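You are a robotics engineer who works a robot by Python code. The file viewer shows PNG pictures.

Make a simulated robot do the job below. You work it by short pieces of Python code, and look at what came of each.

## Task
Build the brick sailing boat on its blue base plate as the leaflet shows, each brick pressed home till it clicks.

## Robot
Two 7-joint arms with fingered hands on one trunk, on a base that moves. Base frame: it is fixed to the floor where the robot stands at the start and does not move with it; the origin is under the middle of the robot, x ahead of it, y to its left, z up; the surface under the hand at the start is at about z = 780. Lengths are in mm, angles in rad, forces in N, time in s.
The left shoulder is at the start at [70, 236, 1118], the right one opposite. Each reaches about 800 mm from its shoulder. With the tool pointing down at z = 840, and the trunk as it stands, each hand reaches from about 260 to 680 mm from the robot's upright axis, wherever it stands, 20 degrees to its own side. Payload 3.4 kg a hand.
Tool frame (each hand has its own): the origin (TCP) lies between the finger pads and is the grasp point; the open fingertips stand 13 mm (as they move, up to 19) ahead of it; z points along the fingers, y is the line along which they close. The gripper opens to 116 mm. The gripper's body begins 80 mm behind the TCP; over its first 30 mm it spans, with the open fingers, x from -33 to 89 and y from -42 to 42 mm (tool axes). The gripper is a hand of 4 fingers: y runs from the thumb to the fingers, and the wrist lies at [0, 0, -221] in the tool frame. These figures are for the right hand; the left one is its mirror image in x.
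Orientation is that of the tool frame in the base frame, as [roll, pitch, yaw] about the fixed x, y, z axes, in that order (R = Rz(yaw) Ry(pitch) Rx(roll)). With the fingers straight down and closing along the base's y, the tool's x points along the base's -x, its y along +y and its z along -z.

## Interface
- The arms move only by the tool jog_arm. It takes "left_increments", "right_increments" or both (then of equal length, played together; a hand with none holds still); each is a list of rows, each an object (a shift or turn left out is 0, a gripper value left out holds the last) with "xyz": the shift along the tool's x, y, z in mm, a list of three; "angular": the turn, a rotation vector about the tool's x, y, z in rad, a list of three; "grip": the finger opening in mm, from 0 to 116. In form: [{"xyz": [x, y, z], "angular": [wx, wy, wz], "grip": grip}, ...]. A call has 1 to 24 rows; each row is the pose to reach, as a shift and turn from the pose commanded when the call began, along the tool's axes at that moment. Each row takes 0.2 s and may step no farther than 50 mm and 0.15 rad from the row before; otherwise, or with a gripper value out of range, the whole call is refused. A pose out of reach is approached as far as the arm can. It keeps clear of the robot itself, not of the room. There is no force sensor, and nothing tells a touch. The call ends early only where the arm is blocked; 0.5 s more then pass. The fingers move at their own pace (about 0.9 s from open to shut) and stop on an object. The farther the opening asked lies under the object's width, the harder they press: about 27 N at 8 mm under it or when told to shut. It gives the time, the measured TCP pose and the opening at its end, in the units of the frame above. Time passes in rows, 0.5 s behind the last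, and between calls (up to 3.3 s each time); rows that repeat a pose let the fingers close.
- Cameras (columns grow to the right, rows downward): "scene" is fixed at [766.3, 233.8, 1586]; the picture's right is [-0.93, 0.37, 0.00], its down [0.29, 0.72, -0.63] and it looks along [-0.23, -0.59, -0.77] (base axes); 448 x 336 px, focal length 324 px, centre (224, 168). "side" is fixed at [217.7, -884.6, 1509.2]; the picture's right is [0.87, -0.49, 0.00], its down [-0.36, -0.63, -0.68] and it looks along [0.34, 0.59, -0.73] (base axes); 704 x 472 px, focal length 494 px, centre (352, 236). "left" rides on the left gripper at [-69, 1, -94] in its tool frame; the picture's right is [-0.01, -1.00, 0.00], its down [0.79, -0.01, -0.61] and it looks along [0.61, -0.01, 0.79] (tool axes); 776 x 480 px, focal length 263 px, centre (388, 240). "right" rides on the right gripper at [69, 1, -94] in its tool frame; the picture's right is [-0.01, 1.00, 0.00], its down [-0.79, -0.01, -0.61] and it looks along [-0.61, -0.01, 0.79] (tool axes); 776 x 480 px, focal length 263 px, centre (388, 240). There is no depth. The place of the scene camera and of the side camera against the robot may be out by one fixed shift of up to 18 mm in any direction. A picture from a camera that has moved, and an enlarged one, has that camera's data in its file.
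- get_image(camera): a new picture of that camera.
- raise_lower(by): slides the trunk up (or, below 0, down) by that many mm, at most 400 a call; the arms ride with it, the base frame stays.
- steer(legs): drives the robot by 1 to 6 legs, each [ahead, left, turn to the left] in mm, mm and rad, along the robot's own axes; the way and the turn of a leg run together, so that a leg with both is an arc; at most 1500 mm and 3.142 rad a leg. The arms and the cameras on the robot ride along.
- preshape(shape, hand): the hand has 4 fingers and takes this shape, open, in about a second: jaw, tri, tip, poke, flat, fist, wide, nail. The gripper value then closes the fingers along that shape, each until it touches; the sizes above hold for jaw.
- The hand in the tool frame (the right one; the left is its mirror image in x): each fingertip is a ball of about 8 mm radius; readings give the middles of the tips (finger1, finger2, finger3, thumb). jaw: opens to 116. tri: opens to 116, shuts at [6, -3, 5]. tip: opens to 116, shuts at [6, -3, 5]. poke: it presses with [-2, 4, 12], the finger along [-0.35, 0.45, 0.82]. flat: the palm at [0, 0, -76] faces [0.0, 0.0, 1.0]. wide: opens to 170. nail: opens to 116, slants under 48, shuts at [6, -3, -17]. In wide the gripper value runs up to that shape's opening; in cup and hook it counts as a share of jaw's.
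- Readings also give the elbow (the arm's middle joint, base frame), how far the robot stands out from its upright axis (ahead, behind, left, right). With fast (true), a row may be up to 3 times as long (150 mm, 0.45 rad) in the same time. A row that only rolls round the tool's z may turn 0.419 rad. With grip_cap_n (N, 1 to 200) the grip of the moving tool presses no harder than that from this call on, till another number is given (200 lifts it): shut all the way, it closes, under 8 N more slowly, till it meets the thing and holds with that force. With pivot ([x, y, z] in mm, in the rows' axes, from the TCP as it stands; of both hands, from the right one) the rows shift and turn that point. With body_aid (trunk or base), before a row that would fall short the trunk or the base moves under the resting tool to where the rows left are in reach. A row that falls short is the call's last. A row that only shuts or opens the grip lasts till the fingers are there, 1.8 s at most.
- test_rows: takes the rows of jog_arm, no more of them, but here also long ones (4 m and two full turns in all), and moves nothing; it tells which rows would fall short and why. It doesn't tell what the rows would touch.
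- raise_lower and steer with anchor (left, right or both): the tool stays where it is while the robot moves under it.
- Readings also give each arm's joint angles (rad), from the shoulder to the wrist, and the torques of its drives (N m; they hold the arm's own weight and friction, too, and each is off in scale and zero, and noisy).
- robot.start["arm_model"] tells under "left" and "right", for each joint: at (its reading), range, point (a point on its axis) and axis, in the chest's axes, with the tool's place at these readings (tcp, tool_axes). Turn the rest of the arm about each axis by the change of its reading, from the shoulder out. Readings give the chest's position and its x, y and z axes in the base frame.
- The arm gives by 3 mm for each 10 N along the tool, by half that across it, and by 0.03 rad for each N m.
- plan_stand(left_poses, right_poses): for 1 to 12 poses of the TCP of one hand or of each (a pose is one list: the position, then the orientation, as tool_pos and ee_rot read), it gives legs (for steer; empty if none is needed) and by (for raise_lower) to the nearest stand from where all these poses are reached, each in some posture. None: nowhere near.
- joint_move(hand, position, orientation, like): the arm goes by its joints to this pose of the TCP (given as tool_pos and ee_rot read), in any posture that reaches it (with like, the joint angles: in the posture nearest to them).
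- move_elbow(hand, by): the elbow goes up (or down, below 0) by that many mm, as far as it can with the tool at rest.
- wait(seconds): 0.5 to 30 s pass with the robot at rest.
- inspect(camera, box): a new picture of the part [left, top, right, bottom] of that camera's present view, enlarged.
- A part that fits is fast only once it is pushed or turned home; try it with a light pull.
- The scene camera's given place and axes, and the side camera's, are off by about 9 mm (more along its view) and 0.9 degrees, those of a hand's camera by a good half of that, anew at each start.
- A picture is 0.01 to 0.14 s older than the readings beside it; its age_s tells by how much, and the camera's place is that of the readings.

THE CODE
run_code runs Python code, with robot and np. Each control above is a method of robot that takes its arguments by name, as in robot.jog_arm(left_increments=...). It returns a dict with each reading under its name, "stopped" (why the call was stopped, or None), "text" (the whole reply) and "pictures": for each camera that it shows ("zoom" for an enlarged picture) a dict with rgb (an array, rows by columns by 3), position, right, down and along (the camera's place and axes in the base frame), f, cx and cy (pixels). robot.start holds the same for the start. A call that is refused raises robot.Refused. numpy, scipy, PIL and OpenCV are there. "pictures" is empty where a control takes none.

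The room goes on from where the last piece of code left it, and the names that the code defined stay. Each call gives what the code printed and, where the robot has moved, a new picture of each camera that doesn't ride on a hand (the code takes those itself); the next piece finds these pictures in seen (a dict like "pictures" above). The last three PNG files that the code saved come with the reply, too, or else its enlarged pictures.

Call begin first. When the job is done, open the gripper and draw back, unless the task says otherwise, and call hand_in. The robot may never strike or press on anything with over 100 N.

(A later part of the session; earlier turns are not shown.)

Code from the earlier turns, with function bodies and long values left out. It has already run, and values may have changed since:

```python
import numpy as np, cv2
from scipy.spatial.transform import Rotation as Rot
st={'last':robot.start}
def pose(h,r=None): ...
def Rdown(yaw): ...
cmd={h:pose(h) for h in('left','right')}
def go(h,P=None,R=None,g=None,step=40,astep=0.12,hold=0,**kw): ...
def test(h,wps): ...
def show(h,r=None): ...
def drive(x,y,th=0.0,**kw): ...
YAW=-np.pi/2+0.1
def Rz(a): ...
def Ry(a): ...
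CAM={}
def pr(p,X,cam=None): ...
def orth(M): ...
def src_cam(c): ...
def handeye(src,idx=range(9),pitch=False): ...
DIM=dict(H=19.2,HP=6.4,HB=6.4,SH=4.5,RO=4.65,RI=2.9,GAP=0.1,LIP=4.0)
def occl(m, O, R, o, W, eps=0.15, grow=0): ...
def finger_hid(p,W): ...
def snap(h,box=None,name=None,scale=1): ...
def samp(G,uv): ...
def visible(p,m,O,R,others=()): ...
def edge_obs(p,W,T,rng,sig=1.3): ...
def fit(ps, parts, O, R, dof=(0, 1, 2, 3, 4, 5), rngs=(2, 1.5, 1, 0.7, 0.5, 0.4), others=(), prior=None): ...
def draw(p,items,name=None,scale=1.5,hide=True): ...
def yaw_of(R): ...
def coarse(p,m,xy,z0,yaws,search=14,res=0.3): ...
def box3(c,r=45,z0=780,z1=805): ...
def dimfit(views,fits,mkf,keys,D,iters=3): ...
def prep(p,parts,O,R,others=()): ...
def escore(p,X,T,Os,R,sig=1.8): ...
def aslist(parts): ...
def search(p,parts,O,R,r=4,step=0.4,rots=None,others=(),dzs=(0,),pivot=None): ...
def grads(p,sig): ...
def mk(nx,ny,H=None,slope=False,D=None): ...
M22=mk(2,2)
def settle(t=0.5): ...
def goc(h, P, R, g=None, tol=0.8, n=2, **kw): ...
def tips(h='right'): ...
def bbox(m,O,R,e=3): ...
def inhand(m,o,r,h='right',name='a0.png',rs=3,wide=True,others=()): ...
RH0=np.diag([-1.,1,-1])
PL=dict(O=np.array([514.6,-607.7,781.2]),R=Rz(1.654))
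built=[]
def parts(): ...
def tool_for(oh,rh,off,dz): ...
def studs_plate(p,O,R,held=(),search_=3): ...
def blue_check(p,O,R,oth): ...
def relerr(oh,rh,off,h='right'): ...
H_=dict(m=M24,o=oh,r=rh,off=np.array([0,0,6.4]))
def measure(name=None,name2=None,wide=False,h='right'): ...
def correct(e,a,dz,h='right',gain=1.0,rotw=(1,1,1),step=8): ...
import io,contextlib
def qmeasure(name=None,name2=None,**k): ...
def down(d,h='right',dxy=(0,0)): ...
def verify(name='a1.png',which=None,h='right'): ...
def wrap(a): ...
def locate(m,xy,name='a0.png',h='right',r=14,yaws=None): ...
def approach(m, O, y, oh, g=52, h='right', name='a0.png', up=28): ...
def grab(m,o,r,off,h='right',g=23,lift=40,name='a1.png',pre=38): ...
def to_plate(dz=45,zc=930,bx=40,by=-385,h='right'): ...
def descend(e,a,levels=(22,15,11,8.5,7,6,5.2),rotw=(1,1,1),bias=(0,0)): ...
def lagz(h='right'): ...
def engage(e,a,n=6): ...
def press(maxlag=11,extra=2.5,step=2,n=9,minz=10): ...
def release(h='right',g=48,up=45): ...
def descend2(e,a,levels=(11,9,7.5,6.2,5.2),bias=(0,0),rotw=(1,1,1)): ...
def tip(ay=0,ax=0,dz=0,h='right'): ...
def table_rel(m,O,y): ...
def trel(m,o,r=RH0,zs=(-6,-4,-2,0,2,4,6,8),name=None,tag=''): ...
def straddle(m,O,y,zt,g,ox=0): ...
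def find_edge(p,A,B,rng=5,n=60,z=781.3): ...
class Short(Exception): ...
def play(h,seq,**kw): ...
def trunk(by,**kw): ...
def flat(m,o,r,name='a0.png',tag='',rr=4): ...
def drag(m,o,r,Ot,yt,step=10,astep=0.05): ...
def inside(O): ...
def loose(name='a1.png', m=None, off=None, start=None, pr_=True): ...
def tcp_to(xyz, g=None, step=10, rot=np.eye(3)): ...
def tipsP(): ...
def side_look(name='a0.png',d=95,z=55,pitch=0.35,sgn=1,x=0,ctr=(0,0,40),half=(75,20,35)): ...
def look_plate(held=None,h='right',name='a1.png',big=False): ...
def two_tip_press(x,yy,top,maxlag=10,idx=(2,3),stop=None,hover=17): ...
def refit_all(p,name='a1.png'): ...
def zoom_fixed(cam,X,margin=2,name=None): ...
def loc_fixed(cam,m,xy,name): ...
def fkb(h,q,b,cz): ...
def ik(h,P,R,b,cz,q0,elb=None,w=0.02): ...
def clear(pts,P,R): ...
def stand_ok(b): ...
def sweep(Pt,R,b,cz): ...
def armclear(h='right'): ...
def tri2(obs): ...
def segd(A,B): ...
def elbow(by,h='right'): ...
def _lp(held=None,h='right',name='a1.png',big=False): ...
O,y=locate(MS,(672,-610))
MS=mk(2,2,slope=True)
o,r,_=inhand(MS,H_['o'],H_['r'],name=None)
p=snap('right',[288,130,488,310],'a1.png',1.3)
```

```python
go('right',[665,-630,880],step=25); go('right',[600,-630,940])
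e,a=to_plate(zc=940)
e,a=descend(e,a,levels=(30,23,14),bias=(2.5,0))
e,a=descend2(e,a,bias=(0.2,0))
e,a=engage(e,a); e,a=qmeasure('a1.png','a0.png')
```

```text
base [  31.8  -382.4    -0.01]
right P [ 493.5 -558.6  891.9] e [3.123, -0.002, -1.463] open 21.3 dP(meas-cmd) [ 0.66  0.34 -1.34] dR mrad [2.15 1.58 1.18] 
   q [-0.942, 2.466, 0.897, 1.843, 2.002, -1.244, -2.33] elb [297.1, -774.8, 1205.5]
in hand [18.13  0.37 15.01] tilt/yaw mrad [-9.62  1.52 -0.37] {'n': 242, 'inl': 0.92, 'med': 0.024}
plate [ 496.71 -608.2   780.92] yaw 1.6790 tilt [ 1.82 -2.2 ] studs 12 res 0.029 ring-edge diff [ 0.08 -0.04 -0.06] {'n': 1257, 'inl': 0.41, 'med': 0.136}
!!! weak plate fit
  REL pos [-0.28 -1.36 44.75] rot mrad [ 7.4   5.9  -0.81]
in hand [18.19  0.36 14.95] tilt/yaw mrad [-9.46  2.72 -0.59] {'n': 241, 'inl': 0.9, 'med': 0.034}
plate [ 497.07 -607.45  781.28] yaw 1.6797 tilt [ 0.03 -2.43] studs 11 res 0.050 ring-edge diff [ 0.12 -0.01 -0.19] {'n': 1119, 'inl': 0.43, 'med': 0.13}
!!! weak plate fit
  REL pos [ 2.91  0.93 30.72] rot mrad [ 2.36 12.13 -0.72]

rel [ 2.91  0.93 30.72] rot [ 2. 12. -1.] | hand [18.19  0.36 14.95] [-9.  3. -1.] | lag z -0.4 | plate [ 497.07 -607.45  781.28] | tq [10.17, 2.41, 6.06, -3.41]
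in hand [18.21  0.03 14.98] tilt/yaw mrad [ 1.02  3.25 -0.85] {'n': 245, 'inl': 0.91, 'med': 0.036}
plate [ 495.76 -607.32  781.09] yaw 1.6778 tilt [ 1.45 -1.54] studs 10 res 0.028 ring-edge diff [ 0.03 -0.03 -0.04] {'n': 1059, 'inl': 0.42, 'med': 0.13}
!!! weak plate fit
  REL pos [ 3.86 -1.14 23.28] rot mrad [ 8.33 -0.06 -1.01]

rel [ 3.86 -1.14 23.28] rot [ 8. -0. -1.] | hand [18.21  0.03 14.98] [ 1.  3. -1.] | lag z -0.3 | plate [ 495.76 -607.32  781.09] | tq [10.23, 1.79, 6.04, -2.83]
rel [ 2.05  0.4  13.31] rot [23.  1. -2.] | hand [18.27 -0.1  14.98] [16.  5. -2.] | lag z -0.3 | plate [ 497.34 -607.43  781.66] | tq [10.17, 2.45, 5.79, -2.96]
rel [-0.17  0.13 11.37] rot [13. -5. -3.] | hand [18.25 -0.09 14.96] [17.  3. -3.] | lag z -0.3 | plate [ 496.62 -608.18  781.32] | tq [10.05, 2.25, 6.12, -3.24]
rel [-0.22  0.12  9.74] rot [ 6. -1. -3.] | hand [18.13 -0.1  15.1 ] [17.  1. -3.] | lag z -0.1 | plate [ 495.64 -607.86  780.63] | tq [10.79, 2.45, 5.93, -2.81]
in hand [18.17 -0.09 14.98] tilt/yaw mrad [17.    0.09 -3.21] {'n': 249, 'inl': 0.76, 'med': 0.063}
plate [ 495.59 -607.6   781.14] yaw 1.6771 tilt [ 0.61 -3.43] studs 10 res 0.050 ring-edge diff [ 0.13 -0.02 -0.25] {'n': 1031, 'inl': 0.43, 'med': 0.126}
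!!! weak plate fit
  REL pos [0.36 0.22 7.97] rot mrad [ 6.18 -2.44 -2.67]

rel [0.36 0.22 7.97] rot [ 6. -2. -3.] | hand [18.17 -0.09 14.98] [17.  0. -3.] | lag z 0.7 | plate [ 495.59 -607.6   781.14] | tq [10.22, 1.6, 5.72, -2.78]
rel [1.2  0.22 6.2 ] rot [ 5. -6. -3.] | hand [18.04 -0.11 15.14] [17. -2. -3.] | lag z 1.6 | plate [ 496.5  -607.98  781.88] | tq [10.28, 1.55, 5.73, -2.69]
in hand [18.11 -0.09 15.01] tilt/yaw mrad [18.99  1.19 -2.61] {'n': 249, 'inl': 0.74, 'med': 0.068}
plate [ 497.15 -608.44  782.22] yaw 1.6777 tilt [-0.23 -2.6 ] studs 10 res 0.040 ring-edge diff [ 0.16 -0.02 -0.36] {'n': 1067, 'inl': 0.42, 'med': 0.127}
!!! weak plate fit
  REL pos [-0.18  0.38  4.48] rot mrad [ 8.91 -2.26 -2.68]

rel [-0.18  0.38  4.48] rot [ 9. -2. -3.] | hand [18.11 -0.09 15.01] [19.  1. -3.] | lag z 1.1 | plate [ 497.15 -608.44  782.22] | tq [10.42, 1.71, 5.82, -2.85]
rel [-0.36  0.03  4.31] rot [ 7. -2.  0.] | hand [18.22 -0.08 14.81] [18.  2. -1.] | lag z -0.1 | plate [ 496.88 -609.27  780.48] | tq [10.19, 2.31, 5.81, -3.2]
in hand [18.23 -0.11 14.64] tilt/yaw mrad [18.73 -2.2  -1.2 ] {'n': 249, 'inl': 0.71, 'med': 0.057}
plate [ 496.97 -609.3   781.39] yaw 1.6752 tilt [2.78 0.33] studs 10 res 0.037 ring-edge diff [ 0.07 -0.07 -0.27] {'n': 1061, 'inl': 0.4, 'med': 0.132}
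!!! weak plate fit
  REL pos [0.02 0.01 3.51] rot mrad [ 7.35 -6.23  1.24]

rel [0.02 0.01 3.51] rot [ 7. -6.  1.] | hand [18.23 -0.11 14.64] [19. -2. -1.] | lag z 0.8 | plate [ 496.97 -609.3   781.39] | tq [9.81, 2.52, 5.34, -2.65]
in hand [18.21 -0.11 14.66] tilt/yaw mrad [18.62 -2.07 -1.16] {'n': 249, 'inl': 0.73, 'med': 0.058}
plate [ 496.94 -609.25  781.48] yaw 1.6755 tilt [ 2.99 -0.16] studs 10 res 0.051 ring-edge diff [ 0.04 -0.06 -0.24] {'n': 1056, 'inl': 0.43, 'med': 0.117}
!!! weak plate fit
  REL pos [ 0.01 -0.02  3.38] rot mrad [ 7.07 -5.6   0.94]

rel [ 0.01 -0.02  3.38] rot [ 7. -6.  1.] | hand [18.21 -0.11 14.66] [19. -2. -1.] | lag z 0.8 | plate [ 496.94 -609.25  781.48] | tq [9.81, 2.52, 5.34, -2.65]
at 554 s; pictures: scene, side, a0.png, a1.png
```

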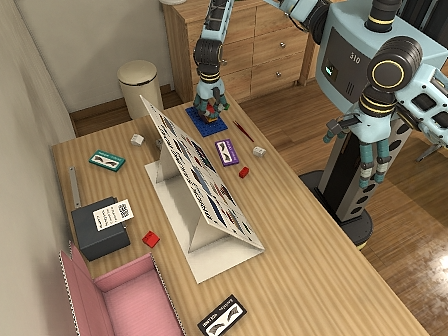

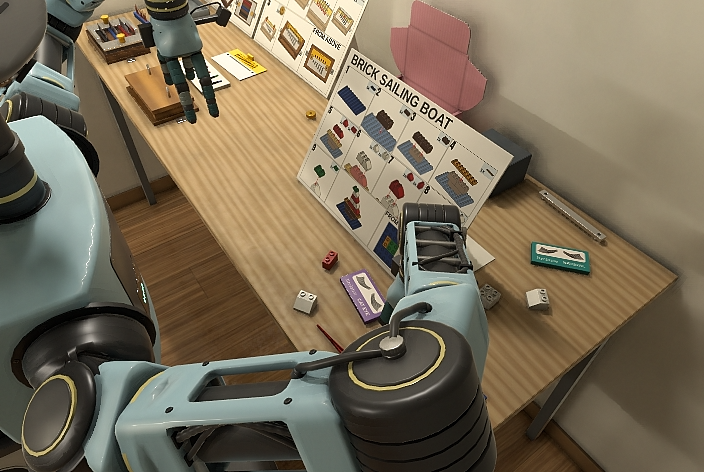

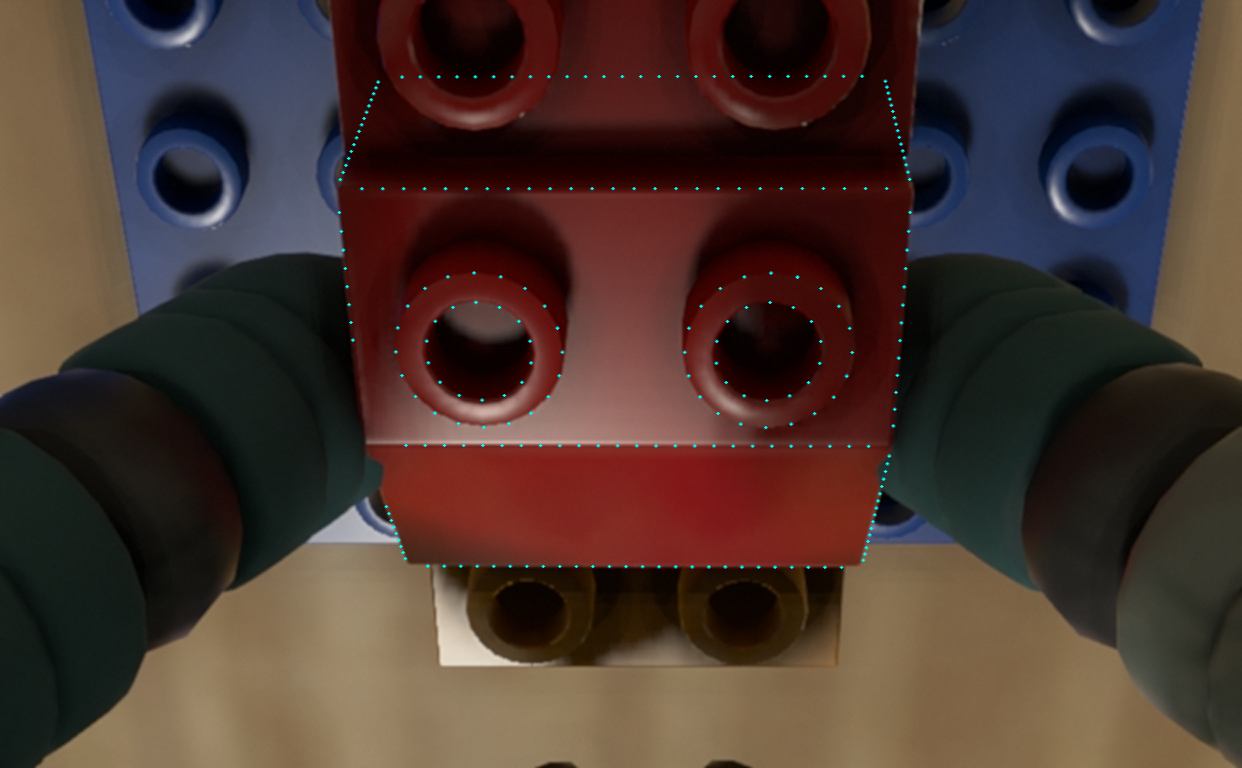

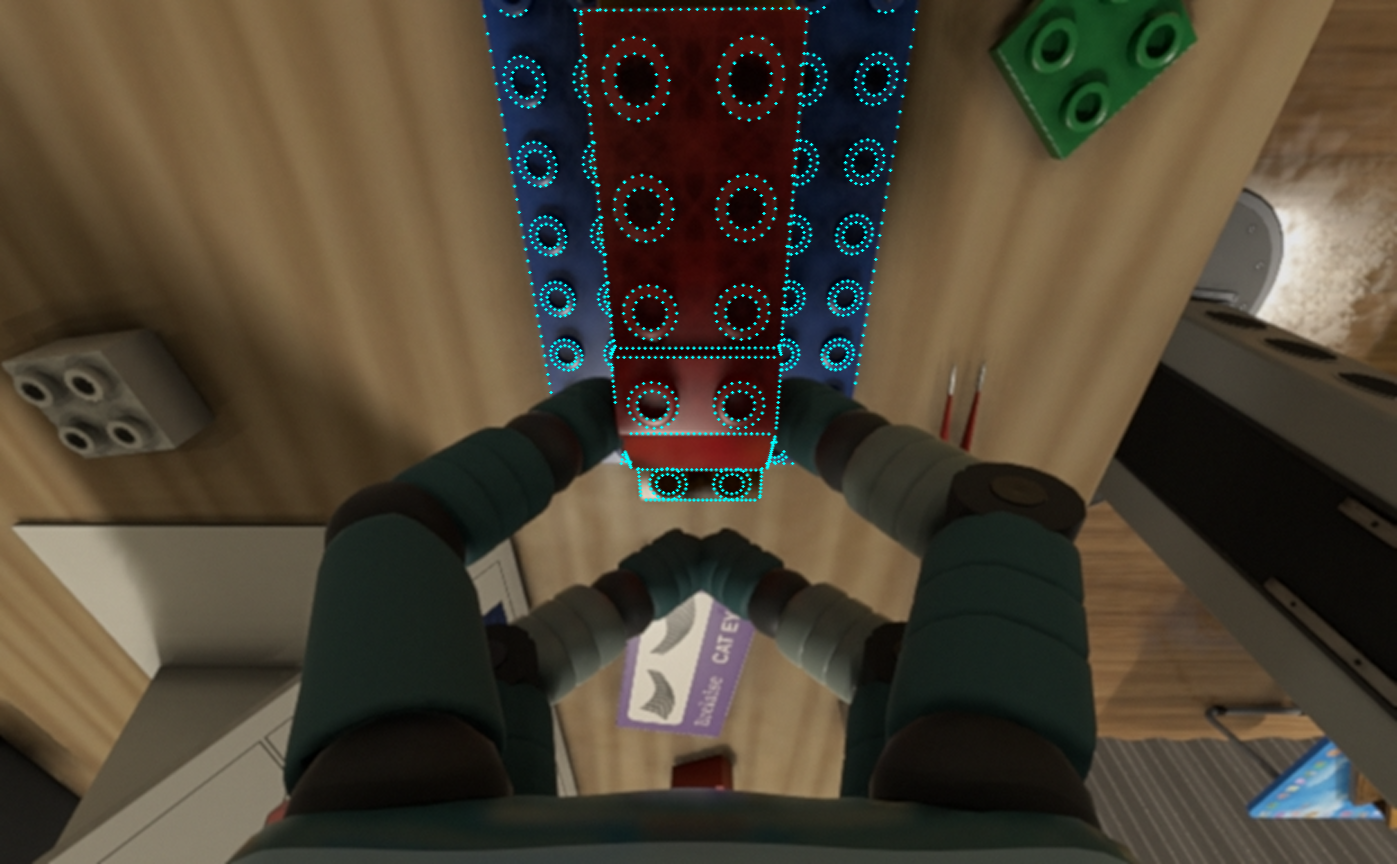

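```python
def zoom_on(h,X,margin=6,name=None,scale=1.5):
    P,R=pose(h); q=dict(h=h,P=P,R=R,cx=388,cy=240,f=CAM[h]['f'])
    uv=pr(q,X); uv=np.clip(uv,[0,0],[776,480]); lo=uv.min(0)-margin; hi=uv.max(0)+margin
    c=(lo+hi)/2; w=max(hi[0]-lo[0],(hi[1]-lo[1])*776/480,130); w=min(w,776); hh=w*480/776
    c[0]=np.clip(c[0],w/2,776-w/2); c[1]=np.clip(c[1],hh/2,480-hh/2)
    return snap(h,[c[0]-w/2,c[1]-hh/2,c[0]+w/2,c[1]+hh/2],name,scale)
def measure(name=None,name2=None,wide=False,h='right'):
    look_plate((H_['m'],H_['o'],H_['r']),h=h,name=name)
    oth=[(m,PL['O']+PL['R']@a,PL['R']@b) for m,a,b in built[-3:]]
    H_['o'],H_['r'],_=inhand(H_['m'],H_['o'],H_['r'],h=h,name=name2,wide=wide,others=oth)
    return relerr(H_['o'],H_['r'],H_['off'],h)
def qmeasure(name=None,name2=None,**k):
    b=io.StringIO()
    with contextlib.redirect_stdout(b): e,a=measure(name,name2,**k)
    t=b.getvalue(); import re; inl=re.findall(r"'inl': ([\d.]+)",t)
    if 'GRID OFF' in t or min(map(float,inl))<0.35: print(t)
    r=st['last']; P,_=pose('right')
    print('rel',e,'rot',np.round(a*1000),'| hand',H_['o'],np.round(1000*Rot.from_matrix(RH0.T@H_['r']).as_rotvec()),'| lag %.1f'%(P[2]-cmd['right'][0][2]),'| plate',PL['O'].round(1),'inl',inl,'| tq',r['right_joint torques'][0])
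    return e,a
e,a=press(step=1.5,n=10); e,a=qmeasure('a1.png','a0.png')
```

```text
rel [ 0.06 -0.01  3.26] rot [ 7. -4. -1.] | hand [18.24 -0.22 14.58] [19.  0. -3.] | lag 2.0 | plate [ 497.2 -609.2  781.3] inl ['0.62', '0.85'] | tq 9.14
rel [ 0.04 -0.01  2.84] rot [10. 18.  0.] | hand [18.65 -0.19 14.24] [23. 19. -2.] | lag 2.1 | plate [ 495.7 -609.4  780.8] inl ['0.64', '0.82'] | tq 7.82
rel [ 0.11 -0.07  1.13] rot [13. 33. -1.] | hand [18.71 -0.12 14.39] [24. 33. -3.] | lag 2.3 | plate [ 496.9 -608.8  781.2] inl ['0.64', '0.88'] | tq 8.01
rel [ 0.01 -0.02  0.35] rot [ 8. 26.  5.] | hand [18.41 -0.23 14.26] [22. 27.  5.] | lag 1.9 | plate [ 497.6 -607.3  780.1] inl ['0.63', '0.91'] | tq 8.0
rel [ 0.1  -0.06 -0.11] rot [1. 0. 5.] | hand [17.89 -0.17 14.1 ] [18.  1.  6.] | lag 3.8 | plate [ 496.1 -609.6  780.2] inl ['0.6', '0.89'] | tq 6.68
rel [ 0.11 -0.04 -0.17] rot [1. 0. 5.] | hand [17.88 -0.17 14.11] [18.  1.  6.] | lag 3.8 | plate [ 496.  -609.6  780.2] inl ['0.62', '0.89'] | tq 6.68
at 558 s; pictures: scene, side, a1.png, a0.png
```

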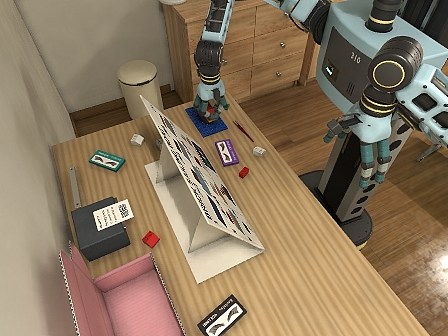

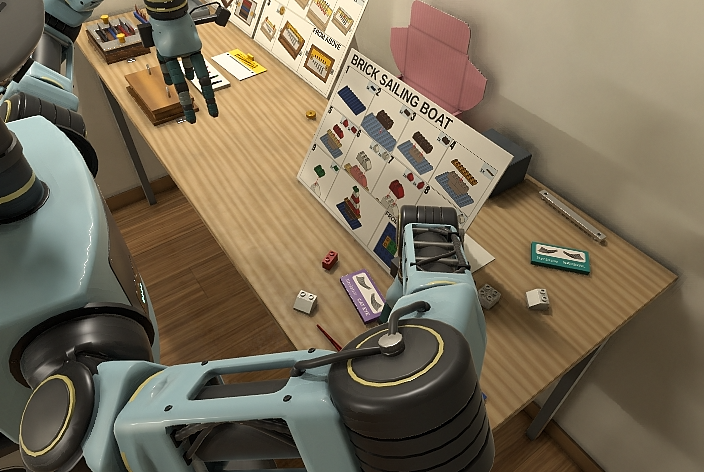

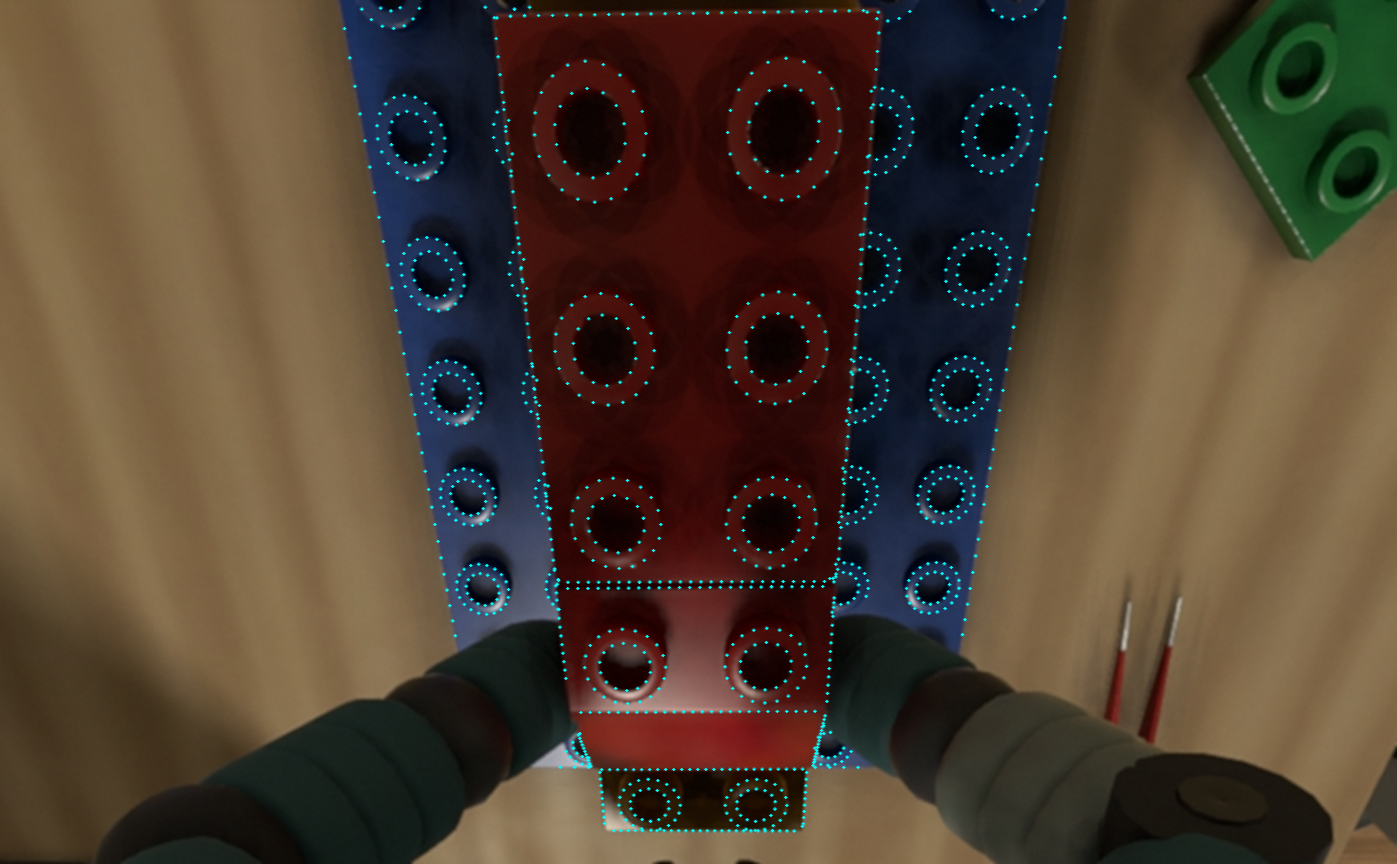

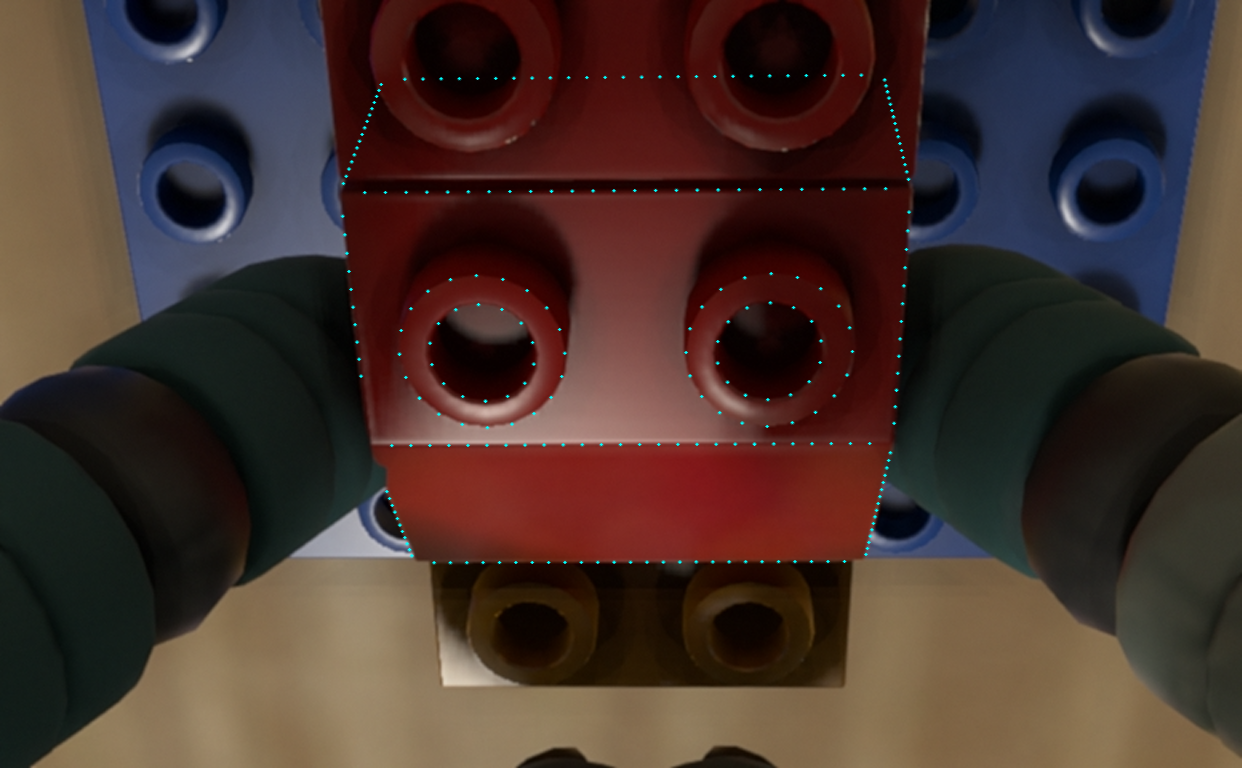

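```python
down(1.5); e,a=qmeasure(); release()
go('right',[480,-640,960],Rdown(YAW),g=50)
drive(175,-365,0.05)
def Rtilt(y,pitch): return Rz(y)@RH0.T@Ry(-pitch)
Rt=Rtilt(1.7,0.5)
test('right',[([672,-640,930],Rt),([675,-575,850],Rt),([675,-525,806],Rt)])
go('right',[672,-650,950],Rdown(YAW)); go('right',[672,-640,900],Rt); goc('right',[675,-570,845],Rt); show('right'); print(armclear())
O,y=locate(M22,(675,-540),yaws=np.arange(1.7-0.8,1.7+0.8,0.03))
```

```text
rel [ 0.04 -0.04 -0.02] rot [-0.  1.  6.] | hand [17.96 -0.22 13.84] [19.  1.  7.] | lag 5.1 | plate [ 496.2 -609.3  780. ] inl ['0.66', '0.9'] | tq 5.85
rel [ 0.09 -0.06 -0.18] rot [1. 0. 6.] | hand [17.89 -0.22 14.14] [19. -0.  7.] | lag 2.8 | plate [ 496.2 -609.3  780.1] inl ['0.64', '0.92'] | tq 7.23
   tips [[18.4, 31.9, 5.3], [-19.5, 30.8, 4.6], [-18.7, -30.9, 4.5], [18.4, -31.9, 2.6]] open 48.2
plate [ 495.46 -608.44  782.06] yaw 1.6772 tilt [ 3.16 -0.24] studs 14 res 0.040 ring-edge diff [ 0.01 -0.   -0.04] {'n': 1660, 'inl': 0.62, 'med': 0.091}
part 5 off [-0.23  0.01  0.31] rot [2. 7. 5.] {'n': 210, 'inl': 0.93, 'med': 0.067}
base [ 180.8  -360.5     0.05]
every row is in reach
right fingertips at the last pose, as now bent (base frame): [[643.0, -543.0, 794.0], [639.0, -510.0, 812.0], [703.0, -502.0, 813.0], [708.0, -534.0, 795.0]]
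right P [ 674.5 -569.1  844. ] e [3.14, 0.503, -1.443] open 49.9 dP(meas-cmd) [-2.48  0.6   0.14] dR mrad [ 2.8   1.77 -0.64] 
   q [-1.115, 2.14, 0.827, 1.648, 2.325, -1.047, -2.937] elb [429.9, -802.6, 1138.6]
{'upper': 412, 'fore': 190, 'hand': 100, 'cam': 189}
found [ 672.91 -540.22  781.56] yaw 1.792 ring 0.79 [0.788] {'n': 323, 'inl': 0.98, 'med': 0.046}
at 570 s; pictures: scene, side, a1.png, a0.png
```

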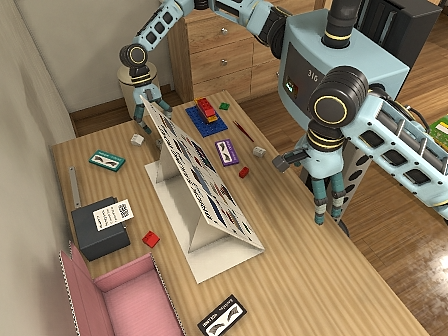

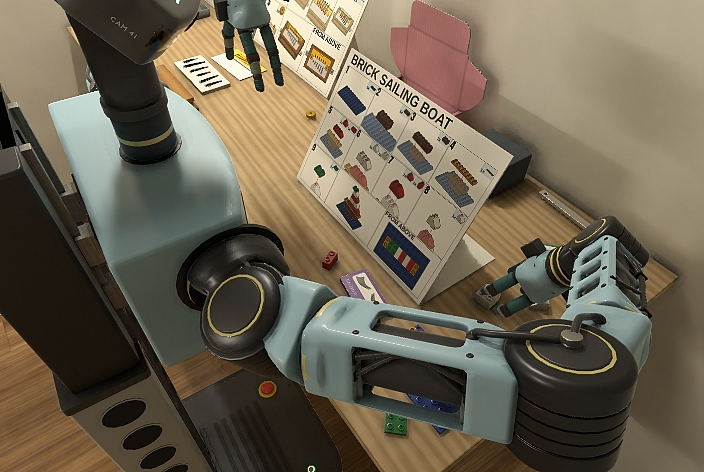

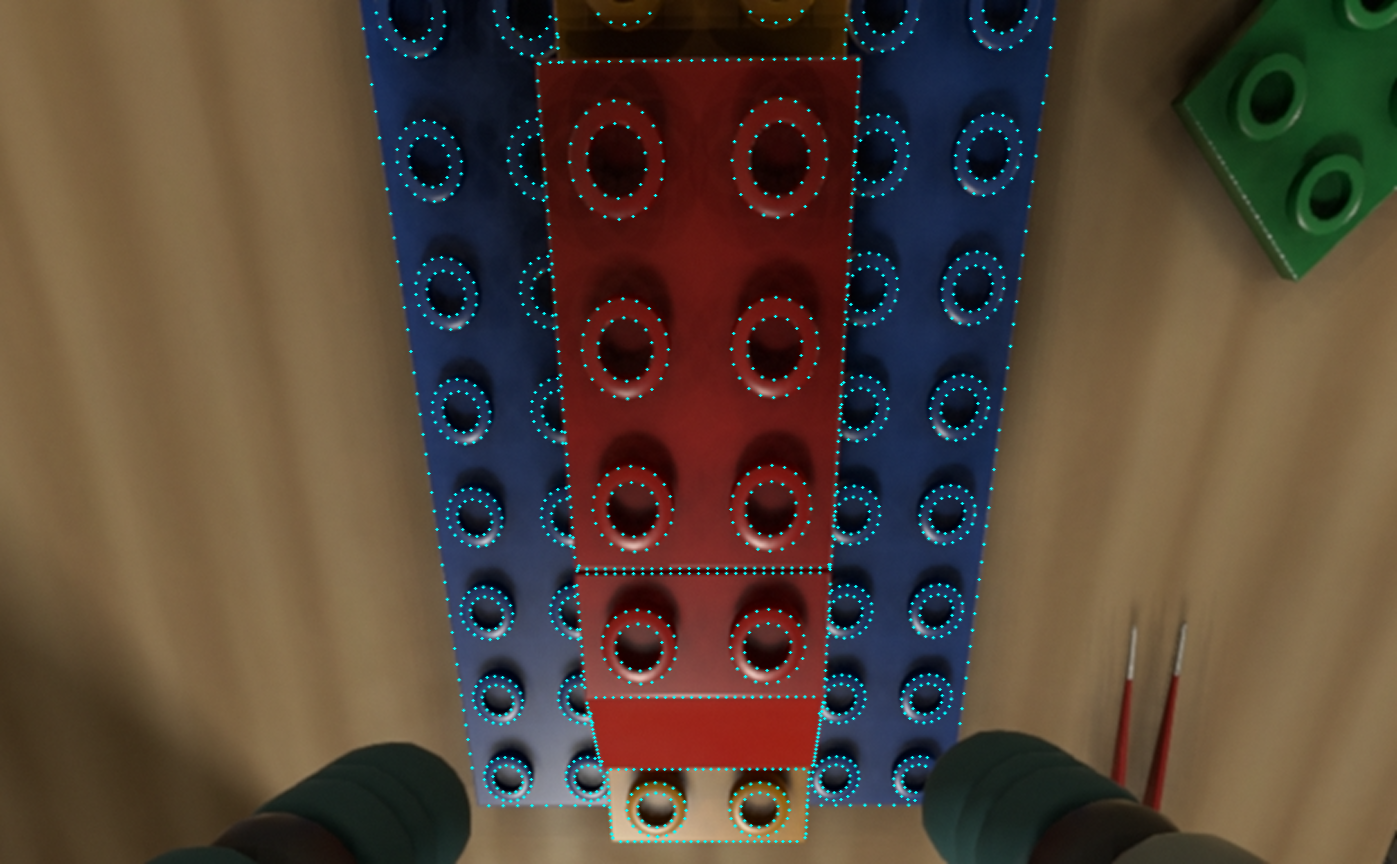

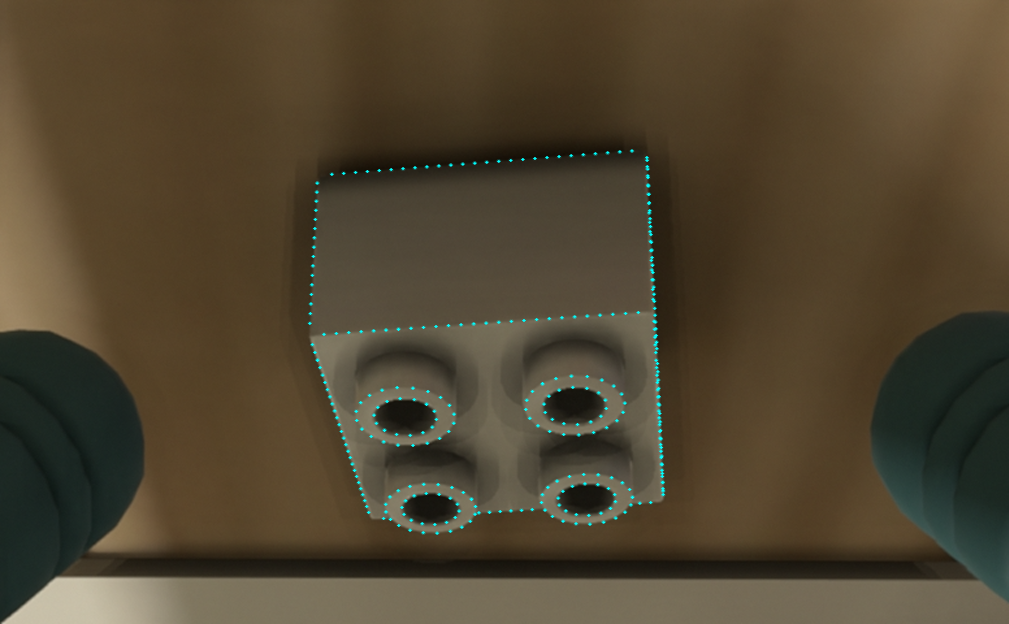

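```python
go('right',[672,-650,900]); print(stand_ok(np.array([175,-365,0.15])),stand_ok(np.array([175,-365,0.3])))
go('right',[650,-720,930])
drive(180,-365,0.27); show('right')
def approach_t(m,O,y,pitch,gx=0,gz=11,g=46,h='right',name='a0.png',up=28,back=0):
    def want(O,y):
        Rt=Rtilt(y,pitch); return O+Rz(y)@[gx,0,gz]-Rt@[19,0,5],Rt
    P,Rt=want(O,y); goc(h,P+[0,0,up]-Rz(y)@[back,0,0],Rt,g=g)
    for dz in (9,0):
        P,Rm=pose(h); p=zoom_on(h,bbox(m,O,Rz(y),6),margin=3)
        O,R,s=search(p,m,O,Rz(y),r=3); O,R,info=fit(p,m,O,R,dof=(0,1,2,5),rngs=(.8,.6,.4)); y=yaw_of(R)
        Pw,Rw=want(O,y); r=go(h,cmd[h][0]+(Pw+[0,0,dz]-P),orth(Rw@Rm.T@cmd[h][1]),step=10,hold=1); print(armclear())
    P,Rm=pose(h); p=zoom_on(h,bbox(m,O,Rz(y),22),margin=3)
    O,R,s=search(p,m,O,Rz(y),r=2); O,R,info=fit(p,m,O,R,dof=(0,1,2,5),rngs=(.8,.6,.4))
    gp=R.T@(P+Rm@[19,0,5]-O); print('pinch point in brick',gp,info)
    if name: draw(p,[(m,O,R)],name,1.3)
    return Rm.T@(O-P),Rm.T@R,gp
Rt=Rtilt(y,0.5); test('right',[([680,-640,900],Rt),([676,-560,835],Rt),([670,-526,804],Rt)])
```

```text
(np.float64(81.01581942656989), np.float64(194.01564506614056)) (np.float64(104.27521803192025), np.float64(180.49714161898555))
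!!!  None | miss 39.6 | ['time: 572.2', 'right hand out of reach, approached as far as the arm can: row 2 (row 2: joint 1, 7 at its end (1 is at the shoulder); short by 39.0 mm and 0.017 rad)', "right joints allow a turn about the tool's z of: [6.283, 0.0]", 'trunk travel left (down, up): [-592.0, 348.0]', 'robot x, y, heading: [180.9, -360.5, 0.049]', 'stands out: [530.0, 263.0, 565.0, 553.0]']
Traceback (most recent call last):
  File "code91", line 3, in <module>
    go('right',[650,-720,930])
    ~~^^^^^^^^^^^^^^^^^^^^^^^^
  File "code6", line 55, in go
    return play(h,seq,**kw)
  File "code53", line 9, in play
    print('!!! ',r.get('stopped'),'| miss %.1f'%d,'|',[l for l in t.split('\n') if not l.startswith(('left_','right_','chest'))]); cmd[h]=pose(h); raise Short()
                                                                                                                                                   ^^^^^^^^^^^^^
Short
at 572 s; pictures: scene, side
```

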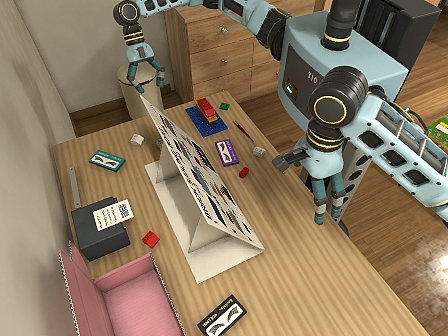

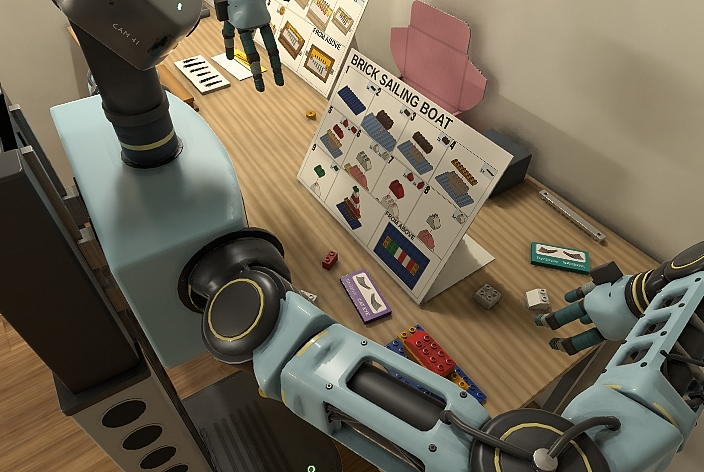

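```python
def approach_t(m,O,y,pitch,gx=0,gz=11,g=46,h='right',name='a0.png',up=28,back=0):
    def want(O,y):
        Rt=Rtilt(y,pitch); return O+Rz(y)@[gx,0,gz]-Rt@[19,0,5],Rt
    P,Rt=want(O,y); goc(h,P+[0,0,up]-Rz(y)@[back,0,0],Rt,g=g)
    for dz in (9,0):
        P,Rm=pose(h); p=zoom_on(h,bbox(m,O,Rz(y),6),margin=3)
        O,R,s=search(p,m,O,Rz(y),r=3); O,R,info=fit(p,m,O,R,dof=(0,1,2,5),rngs=(.8,.6,.4)); y=yaw_of(R)
        Pw,Rw=want(O,y); r=go(h,cmd[h][0]+(Pw+[0,0,dz]-P),orth(Rw@Rm.T@cmd[h][1]),step=10,hold=1); print(armclear())
    P,Rm=pose(h); p=zoom_on(h,bbox(m,O,Rz(y),22),margin=3)
    O,R,s=search(p,m,O,Rz(y),r=2); O,R,info=fit(p,m,O,R,dof=(0,1,2,5),rngs=(.8,.6,.4))
    gp=R.T@(P+Rm@[19,0,5]-O); print('pinch point in brick',gp,info)
    if name: draw(p,[(m,O,R)],name,1.3)
    return Rm.T@(O-P),Rm.T@R,gp
show('right'); qn=np.array(st['last']['right_joint angles'])
Rt=Rtilt(1.792,0.5); Pg=np.array([670,-526,804.])
for b in((180,-360,0.05),(180,-360,0.3),(220,-360,0.3),(200,-400,0.5),(150,-450,0.3),(120,-520,0.4),(200,-400,0.7)):
    sh=fkb('right',qn,b,1084)[2][1]; W=Pg-Rt[:,2]*221; ax=(W-sh)/np.linalg.norm(W-sh); up=np.array([0,0,1.])-ax*ax[2]; up/=np.linalg.norm(up); rt=np.cross(ax,up); out=[]
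    for s in(0.6,0.95):
        q,err,pts=ik('right',Pg,Rt,b,1084,qn,(sh+W)/2+200*(up*np.cos(s)+rt*np.sin(s))); out.append((round(err,1),q.round(2).tolist(),clear(pts,Pg,Rt)['fore']))
    print(b,np.round(stand_ok(np.array(b,float))),out)
```

```text
right P [ 658.7 -682.8  919.4] e [3.14, 0.497, -1.448] open 50.0 dP(meas-cmd) [0. 0. 0.] dR mrad [0. 0. 0.] 
   q [-1.094, 1.854, 1.093, 1.55, 2.19, -1.48, -3.012] elb [371.8, -843.6, 1113.8]
(180, -360, 0.05) [ 70. 187.] [(np.float64(4.9), [-1.12, 2.32, 0.7, 1.67, 2.4, -0.87, -2.97], 136), (np.float64(4.9), [-1.12, 2.32, 0.7, 1.67, 2.4, -0.87, -2.97], 136)]
(180, -360, 0.3) [108. 175.] [(np.float64(0.1), [-0.71, 1.91, 0.28, 1.86, 2.28, -0.9, -2.97], 143), (np.float64(0.0), [-0.71, 1.91, 0.28, 1.86, 2.28, -0.9, -2.97], 143)]
(220, -360, 0.3) [ 96. 135.] [(np.float64(0.1), [-0.4, 1.95, -0.08, 2.03, 2.3, -0.79, -2.97], 143), (np.float64(0.0), [-0.4, 1.95, -0.08, 2.03, 2.3, -0.79, -2.97], 143)]
(200, -400, 0.5) [ 80. 140.] [(np.float64(0.1), [-1.12, 1.29, 0.9, 2.11, 1.79, -1.18, -2.67], 143), (np.float64(0.1), [-1.12, 1.29, 0.9, 2.11, 1.79, -1.18, -2.67], 143)]
(150, -450, 0.3) [ 31. 215.] [(np.float64(0.0), [-0.96, 2.28, 0.45, 1.74, 2.56, -0.73, -2.97], 143), (np.float64(0.0), [-1.0, 2.22, 0.53, 1.74, 2.46, -0.76, -2.9], 143)]
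(120, -520, 0.4) [ -1. 243.] [(np.float64(0.0), [-0.98, 2.4, 0.42, 1.65, 2.72, -0.67, -2.97], 143), (np.float64(0.0), [-1.07, 2.28, 0.6, 1.65, 2.46, -0.74, -2.81], 143)]
(200, -400, 0.7) [ 83. 121.] [(np.float64(0.1), [-1.12, 0.84, 1.04, 2.19, 1.68, -1.39, -2.74], 143), (np.float64(0.1), [-1.12, 0.84, 1.04, 2.19, 1.68, -1.39, -2.74], 143)]
at 572 s; pictures: none, as the robot has not moved
```

```python
go('right',[600,-690,970],Rdown(-2.0))
go('right',[540,-700,980],Rdown(-2.2))
drive(195,-385,0.42); show('right')
Rt=Rtilt(1.792,0.45)
test('right',[([680,-630,900],Rt),([676,-560,835],Rt),([670,-526,804],Rt)])
```

```text
base [ 196.7  -377.1     0.41]
right P [ 652.5 -576.5  975.7] e [-3.138, 0.004, -1.845] open 50.0 dP(meas-cmd) [0. 0. 0.] dR mrad [0. 0. 0.] 
   q [-0.599, 1.56, 1.012, 2.194, 1.812, -1.904, -1.806] elb [489.2, -815.5, 1093.2]
every row is in reach
right fingertips at the last pose, as now bent (base frame): [[642.0, -548.0, 791.0], [634.0, -515.0, 807.0], [698.0, -501.0, 808.0], [706.0, -533.0, 792.0]]
at 577 s; pictures: scene, side
```

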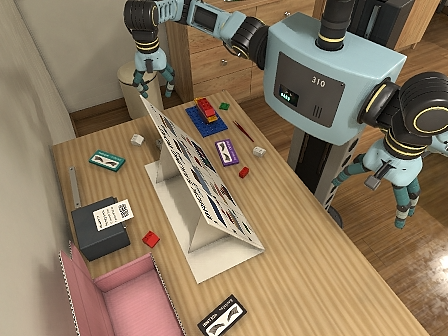

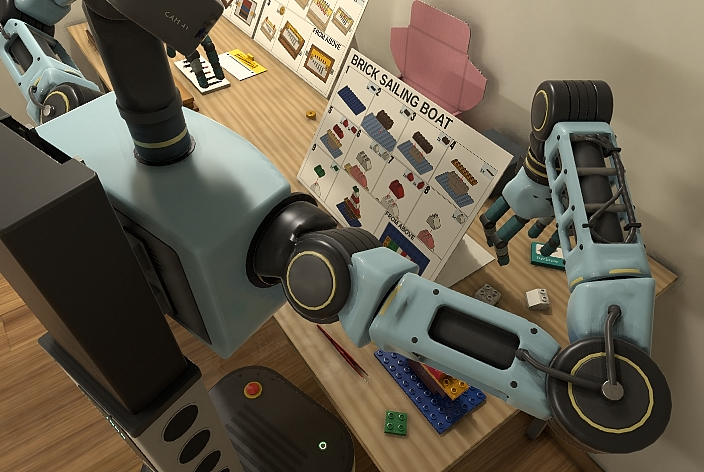

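```python
go('right',[680,-630,900],Rt); st['off_right']=np.clip(pose('right')[0]-cmd['right'][0],-4,4)
o,r,gp=approach_t(M22,O,y,0.45,gx=0,gz=11.5,g=46,back=15); show('right')
assert abs(gp[0])<2 and abs(gp[1])<2.5
go('right',g=38); go('right',g=10,hold=3); tips()
go('right',cmd['right'][0]+[0,0,15],step=5); go('right',cmd['right'][0]+[8,-60,25],step=12,hold=1)
o,r,_=inhand(M22,o,r,name='a1.png'); H_.update(m=M22,o=o,r=r,off=np.array([-16,0,70.4])); tips()
```

```text
{'upper': 333, 'fore': 134, 'hand': 77, 'cam': 140}
{'upper': 333, 'fore': 134, 'hand': 81, 'cam': 141}
pinch point in brick [-0.16 -0.04 10.98] {'n': 280, 'inl': 0.92, 'med': 0.044}
right P [ 671.2 -524.5  806.8] e [-3.139, 0.453, -1.347] open 44.9 dP(meas-cmd) [2.06 1.25 2.41] dR mrad [ 3.64 -2.48  2.43] 
   q [-0.689, 1.396, 0.524, 2.072, 1.761, -1.241, -2.632] elb [459.9, -819.6, 1035.6]
   tips [[18.5, 21.8, 5.3], [-18.8, 4.9, -0.6], [-18.9, -4.7, -1.2], [18.2, -19.1, 4.1]] open 22.7
in hand [23.37  0.19 14.38] tilt/yaw mrad [-27.6  455.65   9.67] {'n': 264, 'inl': 0.95, 'med': 0.04}
   tips [[18.8, 21.2, 5.2], [-18.8, 4.9, -0.6], [-18.9, -4.7, -1.2], [18.2, -19.1, 4.1]] open 22.7
at 588 s; pictures: scene, side, a0.png, a1.png
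```

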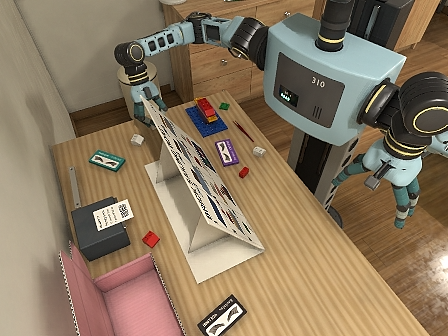

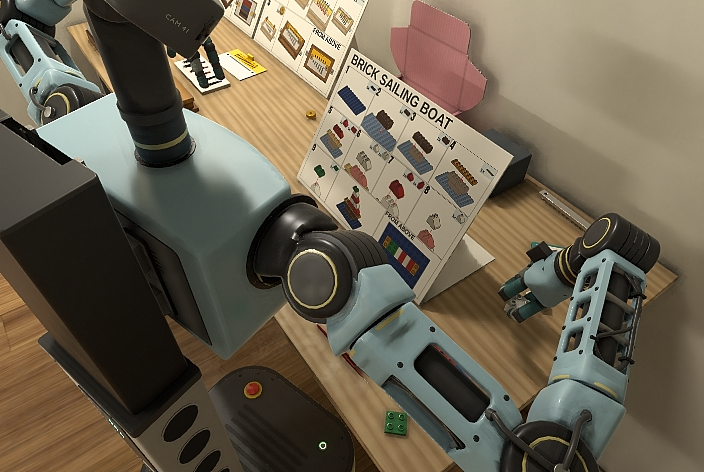

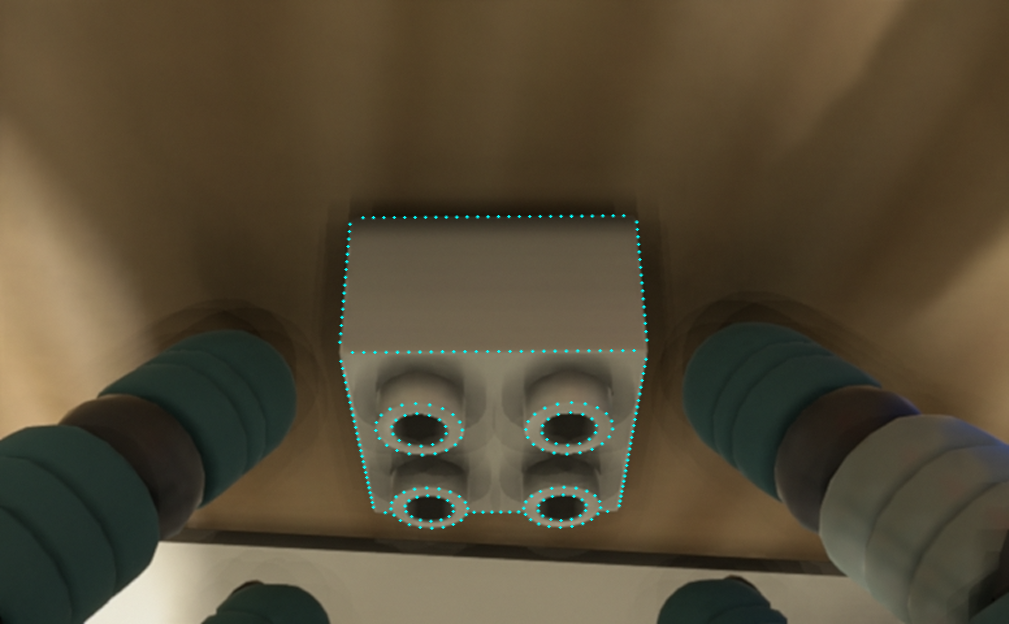

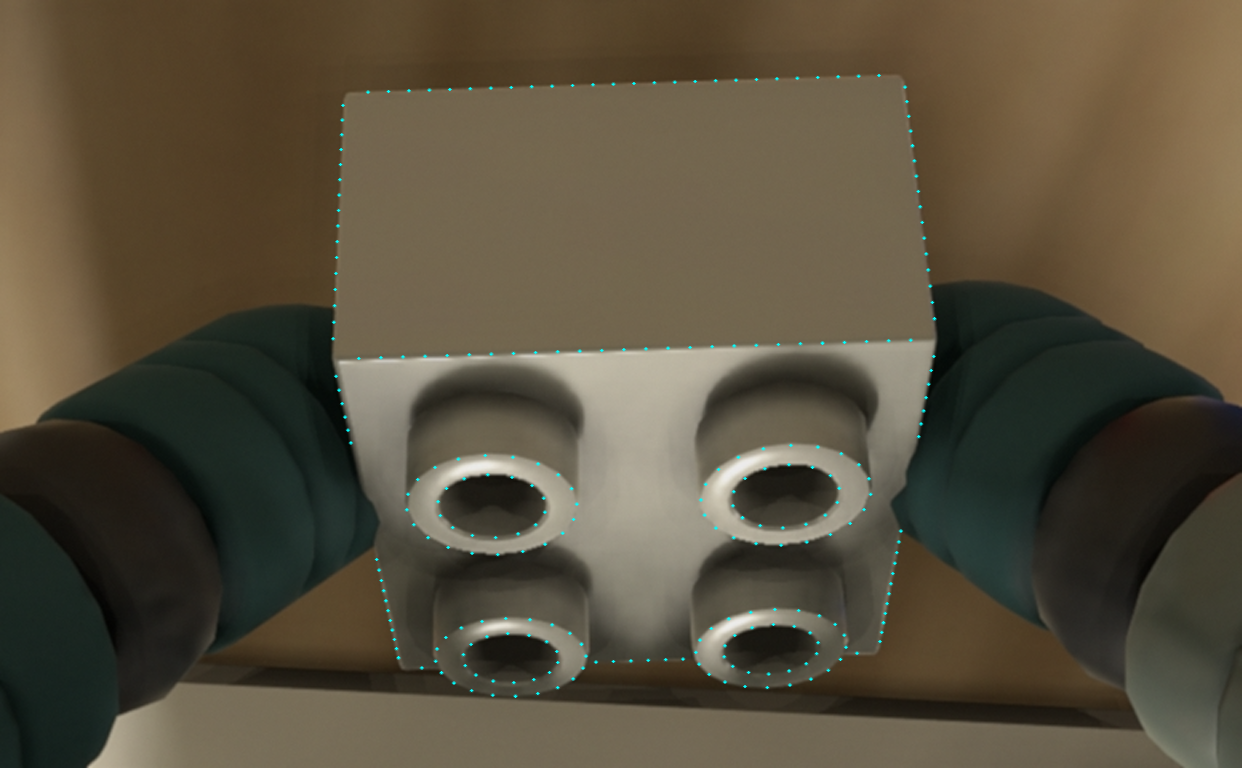

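```python
from PIL import Image
for c,nm in (('scene','a0.png'),('side','a1.png'),('right','a2.png')):
    r=robot.get_image(camera=c); im=Image.fromarray(r['pictures'][c]['rgb']); 
    if c=='scene': im=im.resize((im.width*2,im.height*2),Image.LANCZOS)
    im.save(nm)
```

```text
at 588 s; pictures: a0.png, a1.png, a2.png
```

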